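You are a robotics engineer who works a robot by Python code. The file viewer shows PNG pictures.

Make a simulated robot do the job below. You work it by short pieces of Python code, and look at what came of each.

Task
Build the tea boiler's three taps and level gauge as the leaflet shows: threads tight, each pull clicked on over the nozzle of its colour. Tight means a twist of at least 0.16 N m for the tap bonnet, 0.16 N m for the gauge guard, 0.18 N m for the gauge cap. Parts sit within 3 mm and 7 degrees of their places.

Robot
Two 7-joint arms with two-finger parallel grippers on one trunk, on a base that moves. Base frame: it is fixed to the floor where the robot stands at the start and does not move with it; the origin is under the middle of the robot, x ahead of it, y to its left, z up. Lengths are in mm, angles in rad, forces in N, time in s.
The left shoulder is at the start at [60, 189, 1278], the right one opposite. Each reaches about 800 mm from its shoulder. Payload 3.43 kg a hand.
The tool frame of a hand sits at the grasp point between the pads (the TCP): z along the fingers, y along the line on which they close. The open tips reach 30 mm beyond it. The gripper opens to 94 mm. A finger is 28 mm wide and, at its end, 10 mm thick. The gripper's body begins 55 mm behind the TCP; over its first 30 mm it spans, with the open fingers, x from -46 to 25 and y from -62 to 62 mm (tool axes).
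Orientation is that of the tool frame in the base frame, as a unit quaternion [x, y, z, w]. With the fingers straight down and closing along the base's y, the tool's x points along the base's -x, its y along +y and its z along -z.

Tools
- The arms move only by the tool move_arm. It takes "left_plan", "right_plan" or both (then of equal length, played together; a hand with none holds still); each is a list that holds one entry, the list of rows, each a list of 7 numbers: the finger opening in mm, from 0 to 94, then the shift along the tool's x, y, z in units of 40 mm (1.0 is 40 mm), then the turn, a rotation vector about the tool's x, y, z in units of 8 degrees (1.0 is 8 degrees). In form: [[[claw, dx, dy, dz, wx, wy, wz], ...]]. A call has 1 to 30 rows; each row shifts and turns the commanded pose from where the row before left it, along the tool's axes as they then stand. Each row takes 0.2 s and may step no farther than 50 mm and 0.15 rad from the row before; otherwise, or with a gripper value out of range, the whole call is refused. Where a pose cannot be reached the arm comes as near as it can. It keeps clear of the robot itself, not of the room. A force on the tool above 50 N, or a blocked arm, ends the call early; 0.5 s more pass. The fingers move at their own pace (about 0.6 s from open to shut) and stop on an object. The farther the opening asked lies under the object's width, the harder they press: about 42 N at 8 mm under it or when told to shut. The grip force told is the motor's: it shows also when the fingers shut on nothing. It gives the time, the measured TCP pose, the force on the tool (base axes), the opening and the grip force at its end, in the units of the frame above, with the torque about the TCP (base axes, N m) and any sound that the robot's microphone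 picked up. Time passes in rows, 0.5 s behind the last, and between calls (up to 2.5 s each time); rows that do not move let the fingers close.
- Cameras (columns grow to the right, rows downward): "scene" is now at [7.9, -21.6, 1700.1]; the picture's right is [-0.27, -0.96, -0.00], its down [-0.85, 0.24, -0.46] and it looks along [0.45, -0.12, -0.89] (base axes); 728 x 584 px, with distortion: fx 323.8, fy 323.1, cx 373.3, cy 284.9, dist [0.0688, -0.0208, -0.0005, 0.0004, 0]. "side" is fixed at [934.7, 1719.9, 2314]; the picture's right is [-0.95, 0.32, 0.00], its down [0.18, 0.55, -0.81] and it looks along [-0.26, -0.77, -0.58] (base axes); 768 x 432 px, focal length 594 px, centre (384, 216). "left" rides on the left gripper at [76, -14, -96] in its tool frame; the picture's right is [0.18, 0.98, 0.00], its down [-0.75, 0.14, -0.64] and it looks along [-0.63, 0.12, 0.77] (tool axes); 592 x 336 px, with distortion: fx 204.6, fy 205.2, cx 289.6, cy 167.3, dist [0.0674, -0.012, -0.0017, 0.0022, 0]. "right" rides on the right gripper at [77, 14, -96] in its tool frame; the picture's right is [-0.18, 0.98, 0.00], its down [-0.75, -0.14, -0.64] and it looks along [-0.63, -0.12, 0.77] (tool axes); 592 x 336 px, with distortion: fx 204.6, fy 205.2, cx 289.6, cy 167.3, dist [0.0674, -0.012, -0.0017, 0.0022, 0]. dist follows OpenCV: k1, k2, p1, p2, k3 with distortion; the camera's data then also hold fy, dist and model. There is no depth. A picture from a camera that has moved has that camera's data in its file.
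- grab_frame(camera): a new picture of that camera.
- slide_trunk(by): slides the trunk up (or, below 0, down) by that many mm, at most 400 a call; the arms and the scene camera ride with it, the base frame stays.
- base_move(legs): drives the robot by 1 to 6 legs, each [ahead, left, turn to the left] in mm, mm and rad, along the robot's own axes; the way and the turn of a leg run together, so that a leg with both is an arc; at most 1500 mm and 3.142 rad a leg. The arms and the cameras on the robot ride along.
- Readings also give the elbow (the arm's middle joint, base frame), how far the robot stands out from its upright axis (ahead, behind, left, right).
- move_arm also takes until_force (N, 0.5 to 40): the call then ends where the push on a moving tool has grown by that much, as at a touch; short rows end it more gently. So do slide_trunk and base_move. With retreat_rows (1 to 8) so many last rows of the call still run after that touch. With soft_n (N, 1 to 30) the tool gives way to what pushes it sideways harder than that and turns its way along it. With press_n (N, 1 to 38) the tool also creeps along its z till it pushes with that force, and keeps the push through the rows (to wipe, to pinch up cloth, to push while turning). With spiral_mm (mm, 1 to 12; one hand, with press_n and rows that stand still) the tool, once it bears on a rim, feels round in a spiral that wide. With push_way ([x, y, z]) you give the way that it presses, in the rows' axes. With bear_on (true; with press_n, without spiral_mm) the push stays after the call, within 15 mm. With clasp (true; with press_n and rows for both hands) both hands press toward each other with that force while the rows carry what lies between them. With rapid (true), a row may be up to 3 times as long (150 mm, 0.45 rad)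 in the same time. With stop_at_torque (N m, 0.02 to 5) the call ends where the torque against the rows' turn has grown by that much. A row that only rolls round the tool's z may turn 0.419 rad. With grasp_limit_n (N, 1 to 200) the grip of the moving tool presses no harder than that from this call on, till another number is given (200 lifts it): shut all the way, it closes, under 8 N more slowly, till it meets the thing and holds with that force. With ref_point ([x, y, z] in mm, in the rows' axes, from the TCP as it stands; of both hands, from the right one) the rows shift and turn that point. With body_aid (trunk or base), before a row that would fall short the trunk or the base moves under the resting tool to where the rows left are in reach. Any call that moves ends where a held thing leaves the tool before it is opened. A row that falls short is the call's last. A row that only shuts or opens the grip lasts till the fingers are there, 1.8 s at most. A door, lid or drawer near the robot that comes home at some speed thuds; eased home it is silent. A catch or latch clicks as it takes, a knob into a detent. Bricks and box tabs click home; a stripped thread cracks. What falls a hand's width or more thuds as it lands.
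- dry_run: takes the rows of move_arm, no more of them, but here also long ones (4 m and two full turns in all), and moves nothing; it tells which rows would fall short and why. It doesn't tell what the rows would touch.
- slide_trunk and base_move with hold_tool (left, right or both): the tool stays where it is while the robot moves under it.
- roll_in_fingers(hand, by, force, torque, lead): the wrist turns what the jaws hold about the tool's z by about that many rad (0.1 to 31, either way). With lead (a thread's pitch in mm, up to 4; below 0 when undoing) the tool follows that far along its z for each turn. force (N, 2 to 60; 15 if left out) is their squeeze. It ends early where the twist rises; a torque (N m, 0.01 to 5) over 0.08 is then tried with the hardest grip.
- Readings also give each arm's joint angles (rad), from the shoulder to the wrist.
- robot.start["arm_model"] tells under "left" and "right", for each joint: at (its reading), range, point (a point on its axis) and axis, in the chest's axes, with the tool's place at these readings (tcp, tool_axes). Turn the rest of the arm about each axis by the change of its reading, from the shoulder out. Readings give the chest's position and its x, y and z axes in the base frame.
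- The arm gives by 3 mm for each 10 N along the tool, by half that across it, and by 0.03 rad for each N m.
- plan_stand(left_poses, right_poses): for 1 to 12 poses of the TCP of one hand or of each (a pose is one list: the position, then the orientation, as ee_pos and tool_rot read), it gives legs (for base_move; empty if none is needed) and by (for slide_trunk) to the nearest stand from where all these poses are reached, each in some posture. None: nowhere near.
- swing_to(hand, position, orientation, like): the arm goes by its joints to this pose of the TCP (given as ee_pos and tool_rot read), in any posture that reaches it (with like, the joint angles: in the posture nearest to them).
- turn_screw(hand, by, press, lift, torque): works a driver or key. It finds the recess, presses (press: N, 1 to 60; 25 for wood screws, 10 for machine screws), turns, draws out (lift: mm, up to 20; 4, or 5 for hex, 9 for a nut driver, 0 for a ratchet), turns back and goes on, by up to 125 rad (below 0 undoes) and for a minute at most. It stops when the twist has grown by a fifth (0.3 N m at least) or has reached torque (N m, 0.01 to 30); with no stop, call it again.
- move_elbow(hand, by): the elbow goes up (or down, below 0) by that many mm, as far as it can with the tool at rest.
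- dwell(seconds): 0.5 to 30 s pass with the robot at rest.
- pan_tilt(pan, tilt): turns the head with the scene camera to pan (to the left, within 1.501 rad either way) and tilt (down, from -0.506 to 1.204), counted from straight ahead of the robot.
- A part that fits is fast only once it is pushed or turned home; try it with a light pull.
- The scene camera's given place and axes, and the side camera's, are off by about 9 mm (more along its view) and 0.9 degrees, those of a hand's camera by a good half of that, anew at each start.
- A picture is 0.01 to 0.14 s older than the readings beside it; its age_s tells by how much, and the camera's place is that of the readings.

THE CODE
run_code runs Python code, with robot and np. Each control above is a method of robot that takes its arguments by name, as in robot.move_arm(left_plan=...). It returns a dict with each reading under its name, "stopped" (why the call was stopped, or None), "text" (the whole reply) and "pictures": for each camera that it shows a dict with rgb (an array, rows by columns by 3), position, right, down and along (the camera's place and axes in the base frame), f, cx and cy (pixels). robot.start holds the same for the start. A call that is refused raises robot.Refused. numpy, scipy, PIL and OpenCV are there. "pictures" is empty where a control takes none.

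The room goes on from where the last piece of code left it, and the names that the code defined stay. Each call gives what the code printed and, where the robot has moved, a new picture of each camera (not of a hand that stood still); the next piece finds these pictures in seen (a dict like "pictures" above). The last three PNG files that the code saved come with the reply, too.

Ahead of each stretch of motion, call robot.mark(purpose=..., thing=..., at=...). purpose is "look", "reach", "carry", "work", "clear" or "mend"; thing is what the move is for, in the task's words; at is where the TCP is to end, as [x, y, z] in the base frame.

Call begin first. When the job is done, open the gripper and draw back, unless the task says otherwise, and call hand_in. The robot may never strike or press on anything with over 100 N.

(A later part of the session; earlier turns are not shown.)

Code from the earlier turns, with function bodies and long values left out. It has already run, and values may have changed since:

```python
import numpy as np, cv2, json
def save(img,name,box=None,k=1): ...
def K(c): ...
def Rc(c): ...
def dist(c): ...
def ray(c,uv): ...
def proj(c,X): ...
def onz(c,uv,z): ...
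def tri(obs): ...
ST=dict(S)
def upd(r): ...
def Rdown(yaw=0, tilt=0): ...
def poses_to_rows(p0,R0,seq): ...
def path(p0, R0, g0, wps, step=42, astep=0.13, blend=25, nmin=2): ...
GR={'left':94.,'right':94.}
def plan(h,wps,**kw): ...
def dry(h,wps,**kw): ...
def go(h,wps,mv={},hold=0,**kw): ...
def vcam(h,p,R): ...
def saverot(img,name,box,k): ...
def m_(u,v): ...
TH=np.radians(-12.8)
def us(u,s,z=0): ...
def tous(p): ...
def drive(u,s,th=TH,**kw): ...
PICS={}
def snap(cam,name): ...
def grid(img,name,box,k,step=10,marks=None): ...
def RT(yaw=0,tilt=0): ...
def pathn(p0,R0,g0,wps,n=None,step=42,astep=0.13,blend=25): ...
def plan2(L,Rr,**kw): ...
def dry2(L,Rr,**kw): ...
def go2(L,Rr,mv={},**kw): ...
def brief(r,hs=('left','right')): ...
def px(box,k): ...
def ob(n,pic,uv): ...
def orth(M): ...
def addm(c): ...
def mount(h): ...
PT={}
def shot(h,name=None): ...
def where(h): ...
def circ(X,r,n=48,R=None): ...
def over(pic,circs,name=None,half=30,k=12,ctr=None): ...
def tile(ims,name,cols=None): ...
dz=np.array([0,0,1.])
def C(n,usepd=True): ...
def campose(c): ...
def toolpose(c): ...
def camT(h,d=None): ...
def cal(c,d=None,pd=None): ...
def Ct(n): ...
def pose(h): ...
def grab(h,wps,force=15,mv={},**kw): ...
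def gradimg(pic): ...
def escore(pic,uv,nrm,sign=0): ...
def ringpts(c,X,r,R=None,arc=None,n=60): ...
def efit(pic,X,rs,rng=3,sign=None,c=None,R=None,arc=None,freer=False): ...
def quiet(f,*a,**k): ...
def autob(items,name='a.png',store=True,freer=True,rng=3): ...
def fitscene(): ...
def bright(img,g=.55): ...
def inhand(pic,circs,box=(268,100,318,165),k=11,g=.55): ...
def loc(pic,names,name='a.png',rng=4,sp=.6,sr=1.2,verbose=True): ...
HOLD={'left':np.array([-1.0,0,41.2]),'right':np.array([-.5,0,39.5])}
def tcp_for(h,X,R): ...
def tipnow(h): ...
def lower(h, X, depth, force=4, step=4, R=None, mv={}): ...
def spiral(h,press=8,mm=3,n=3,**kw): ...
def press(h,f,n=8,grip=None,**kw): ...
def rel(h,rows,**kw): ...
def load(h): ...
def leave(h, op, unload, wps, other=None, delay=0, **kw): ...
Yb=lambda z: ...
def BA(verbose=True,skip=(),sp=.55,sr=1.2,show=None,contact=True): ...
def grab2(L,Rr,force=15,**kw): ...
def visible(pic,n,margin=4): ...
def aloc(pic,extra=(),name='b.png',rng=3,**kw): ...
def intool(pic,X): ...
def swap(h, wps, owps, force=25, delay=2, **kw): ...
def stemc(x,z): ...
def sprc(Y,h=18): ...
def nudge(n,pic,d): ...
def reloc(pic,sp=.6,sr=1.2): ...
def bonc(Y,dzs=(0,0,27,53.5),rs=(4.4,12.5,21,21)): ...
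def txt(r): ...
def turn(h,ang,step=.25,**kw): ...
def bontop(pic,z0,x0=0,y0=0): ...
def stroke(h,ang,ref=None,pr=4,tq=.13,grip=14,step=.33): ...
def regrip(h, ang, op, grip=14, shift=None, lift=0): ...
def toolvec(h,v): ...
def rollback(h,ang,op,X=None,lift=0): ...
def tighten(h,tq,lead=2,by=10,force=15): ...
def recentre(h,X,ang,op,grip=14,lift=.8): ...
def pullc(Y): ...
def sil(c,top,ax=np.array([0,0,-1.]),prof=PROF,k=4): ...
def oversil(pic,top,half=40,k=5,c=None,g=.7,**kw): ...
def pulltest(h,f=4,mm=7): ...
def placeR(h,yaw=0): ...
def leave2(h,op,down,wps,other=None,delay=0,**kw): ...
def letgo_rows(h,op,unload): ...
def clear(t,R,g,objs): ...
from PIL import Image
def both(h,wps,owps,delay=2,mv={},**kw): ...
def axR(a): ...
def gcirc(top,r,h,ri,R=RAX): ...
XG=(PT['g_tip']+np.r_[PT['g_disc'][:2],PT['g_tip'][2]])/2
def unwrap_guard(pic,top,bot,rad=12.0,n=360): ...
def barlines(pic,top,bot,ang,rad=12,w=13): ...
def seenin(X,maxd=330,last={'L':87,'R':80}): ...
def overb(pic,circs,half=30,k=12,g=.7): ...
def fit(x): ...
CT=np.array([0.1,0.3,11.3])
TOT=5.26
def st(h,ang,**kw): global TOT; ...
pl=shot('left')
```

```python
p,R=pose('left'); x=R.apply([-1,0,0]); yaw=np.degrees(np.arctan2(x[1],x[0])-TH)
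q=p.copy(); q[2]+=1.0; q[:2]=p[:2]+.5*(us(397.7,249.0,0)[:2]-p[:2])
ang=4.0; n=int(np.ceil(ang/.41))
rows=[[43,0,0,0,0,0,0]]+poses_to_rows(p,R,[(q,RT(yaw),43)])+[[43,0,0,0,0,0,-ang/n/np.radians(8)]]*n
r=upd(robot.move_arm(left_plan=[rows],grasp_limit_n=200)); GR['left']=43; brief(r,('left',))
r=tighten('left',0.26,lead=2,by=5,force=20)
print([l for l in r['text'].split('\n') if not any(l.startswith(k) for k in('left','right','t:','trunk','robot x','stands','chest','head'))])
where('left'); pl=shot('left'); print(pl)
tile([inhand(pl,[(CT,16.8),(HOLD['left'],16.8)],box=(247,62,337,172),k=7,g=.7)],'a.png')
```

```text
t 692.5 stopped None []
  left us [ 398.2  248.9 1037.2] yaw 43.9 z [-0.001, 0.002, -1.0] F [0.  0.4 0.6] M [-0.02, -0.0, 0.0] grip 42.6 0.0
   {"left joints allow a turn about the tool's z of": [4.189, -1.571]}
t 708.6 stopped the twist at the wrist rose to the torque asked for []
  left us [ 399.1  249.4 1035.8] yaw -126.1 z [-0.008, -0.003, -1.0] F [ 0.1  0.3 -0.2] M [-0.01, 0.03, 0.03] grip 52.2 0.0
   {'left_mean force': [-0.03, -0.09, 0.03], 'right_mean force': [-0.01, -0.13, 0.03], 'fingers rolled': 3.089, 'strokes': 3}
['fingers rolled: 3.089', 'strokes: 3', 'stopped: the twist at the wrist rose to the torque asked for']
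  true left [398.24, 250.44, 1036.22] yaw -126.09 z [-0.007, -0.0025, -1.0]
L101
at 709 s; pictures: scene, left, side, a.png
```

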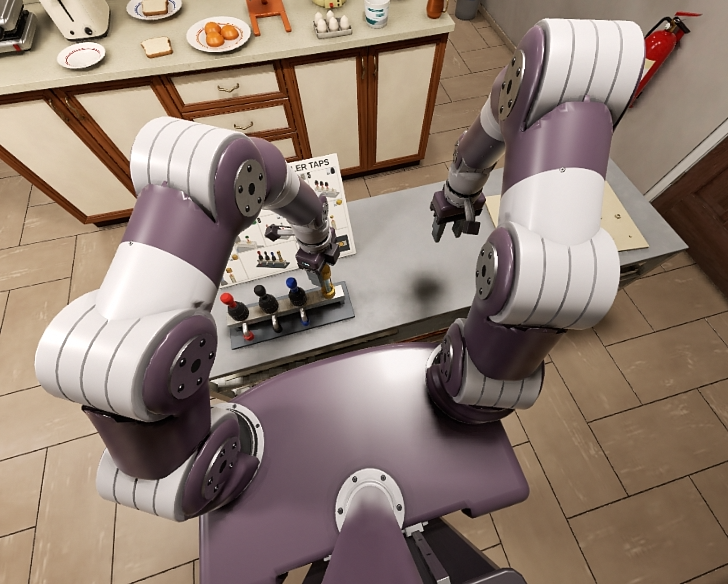

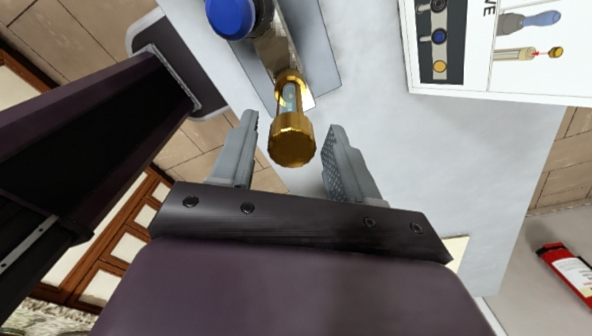

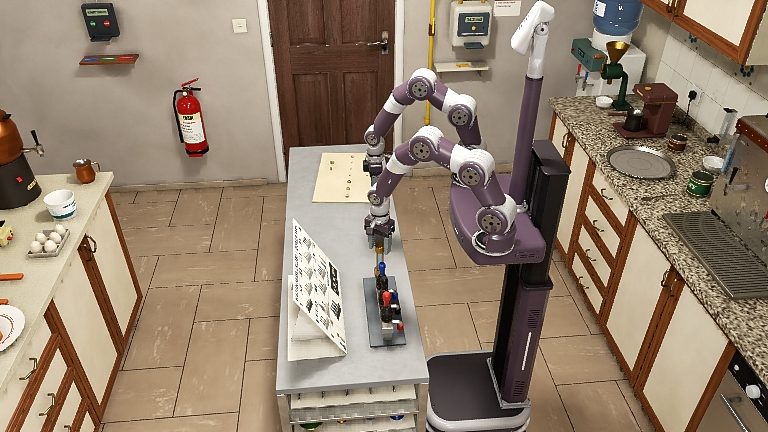

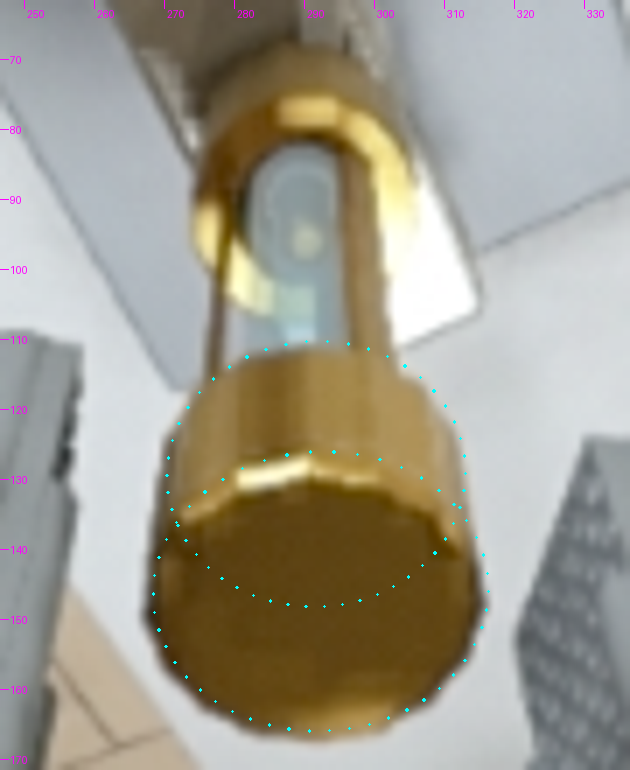

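```python
p0,R0=pose('left')
pk=us(345,520,1115)
robot.mark(purpose='clear',thing='gauge cap',at=[float(x) for x in pk])
wl=[(p0+62*dz,RT(-112),54),(pk,RT(-10),70)]
d=dry('left',wl,step=38,blend=20,astep=.14)
if 'every row' in d['text']:
    r=go('left',wl,step=38,blend=20,astep=.14)
    pl=shot('left'); print(pl); where('left')
    sc=robot.grab_frame(camera='scene')['pictures']['scene']
    a=Image.fromarray(sc['rgb'][255:365,205:375]).resize((170*6,110*6),Image.BICUBIC)
    b=Image.fromarray(PICS[pl]['rgb'][0:170,0:340]).rotate(180).resize((340*3,170*3),Image.BICUBIC)
    a.save('a.png'); b.save('b.png')
```

```text
16 every row is in reach
t 712.4 stopped None []
  left us [ 342.6  520.5 1114.4] yaw -9.8 z [0.0, -0.002, -1.0] F [-0.1  0.4  0.1] M [-0.01, -0.0, 0.0] grip 70.5 0.0
   {"left joints allow a turn about the tool's z of": [2.443, -3.316]}
L102
  true left [343.04, 520.63, 1114.11] yaw -9.88 z [-0.001, -0.0012, -1.0]
at 712 s; pictures: scene, left, side, a.png, b.png
```

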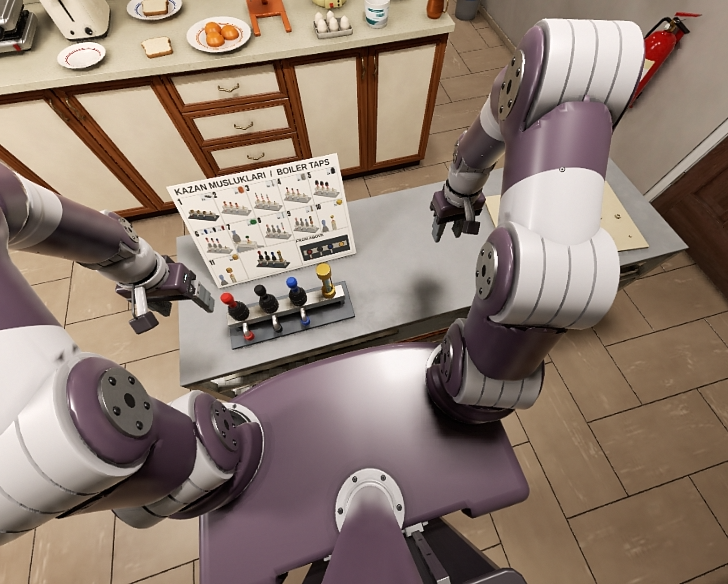

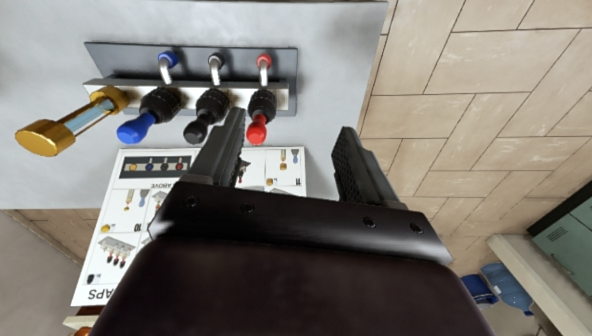

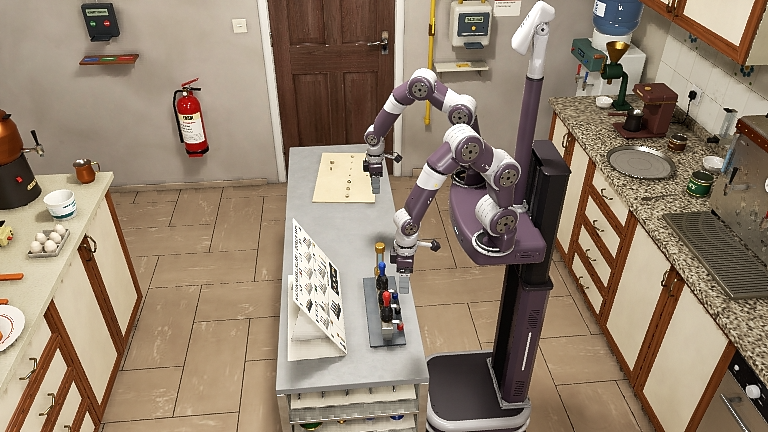

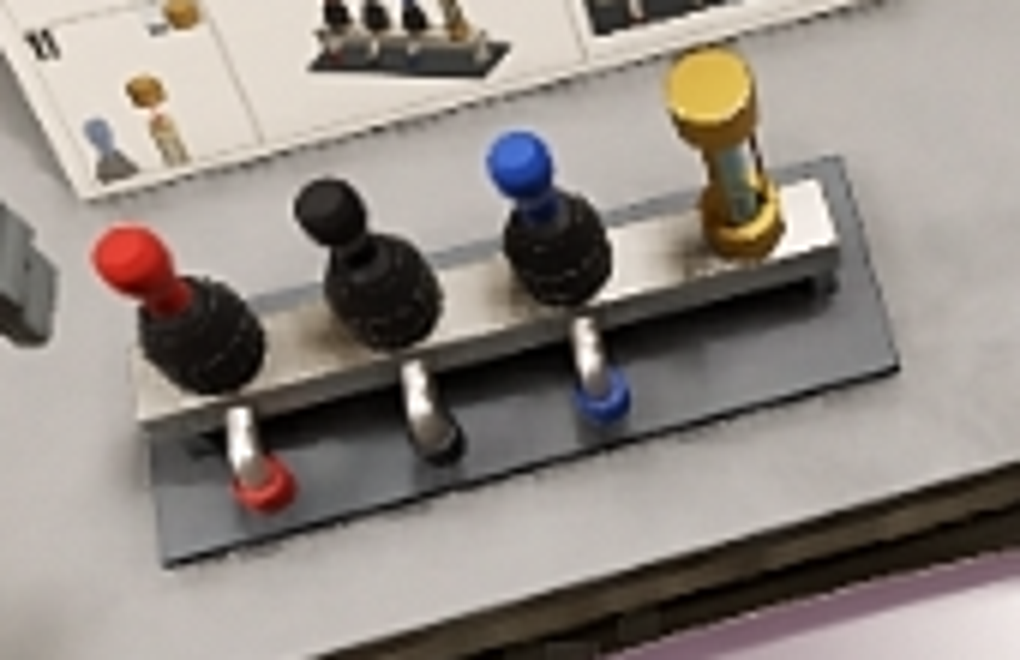

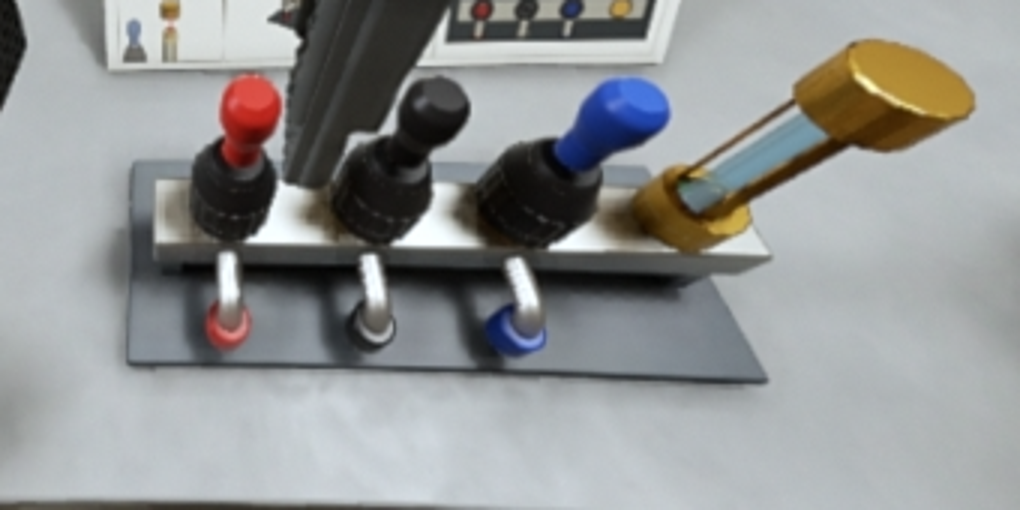

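```python
CTOP=np.r_[XG[:2],1025.3]
ims=[oversil('L102',PT[n],half=35,k=6) for n in ('q_red','q_black','q_blue')]+[overb('L102',[(CTOP,16.8),(CTOP-23.5*dz,16.8)],half=42,k=5,g=1)]
pr_=shot('right'); ims.append(Image.fromarray(PICS[pr_]['rgb'][60:215,0:210]).resize((570,420),Image.BICUBIC))
tile(ims,'a.png',cols=3)
```

```text
at 712 s; pictures: a.png
```

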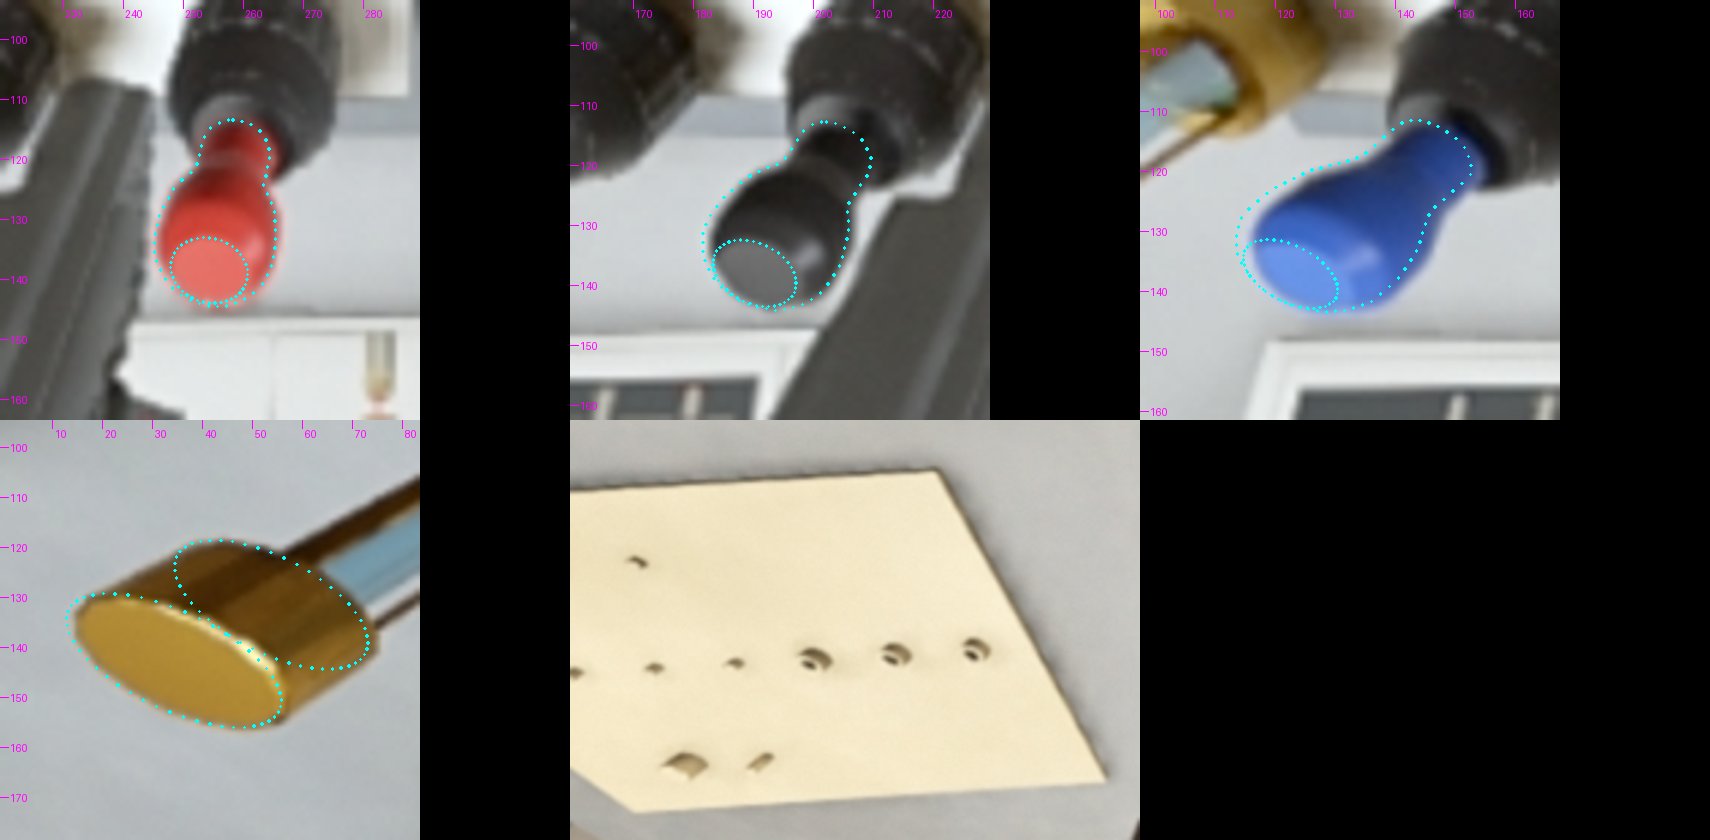

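Request:
hand_in()

```text
Handed in.
```

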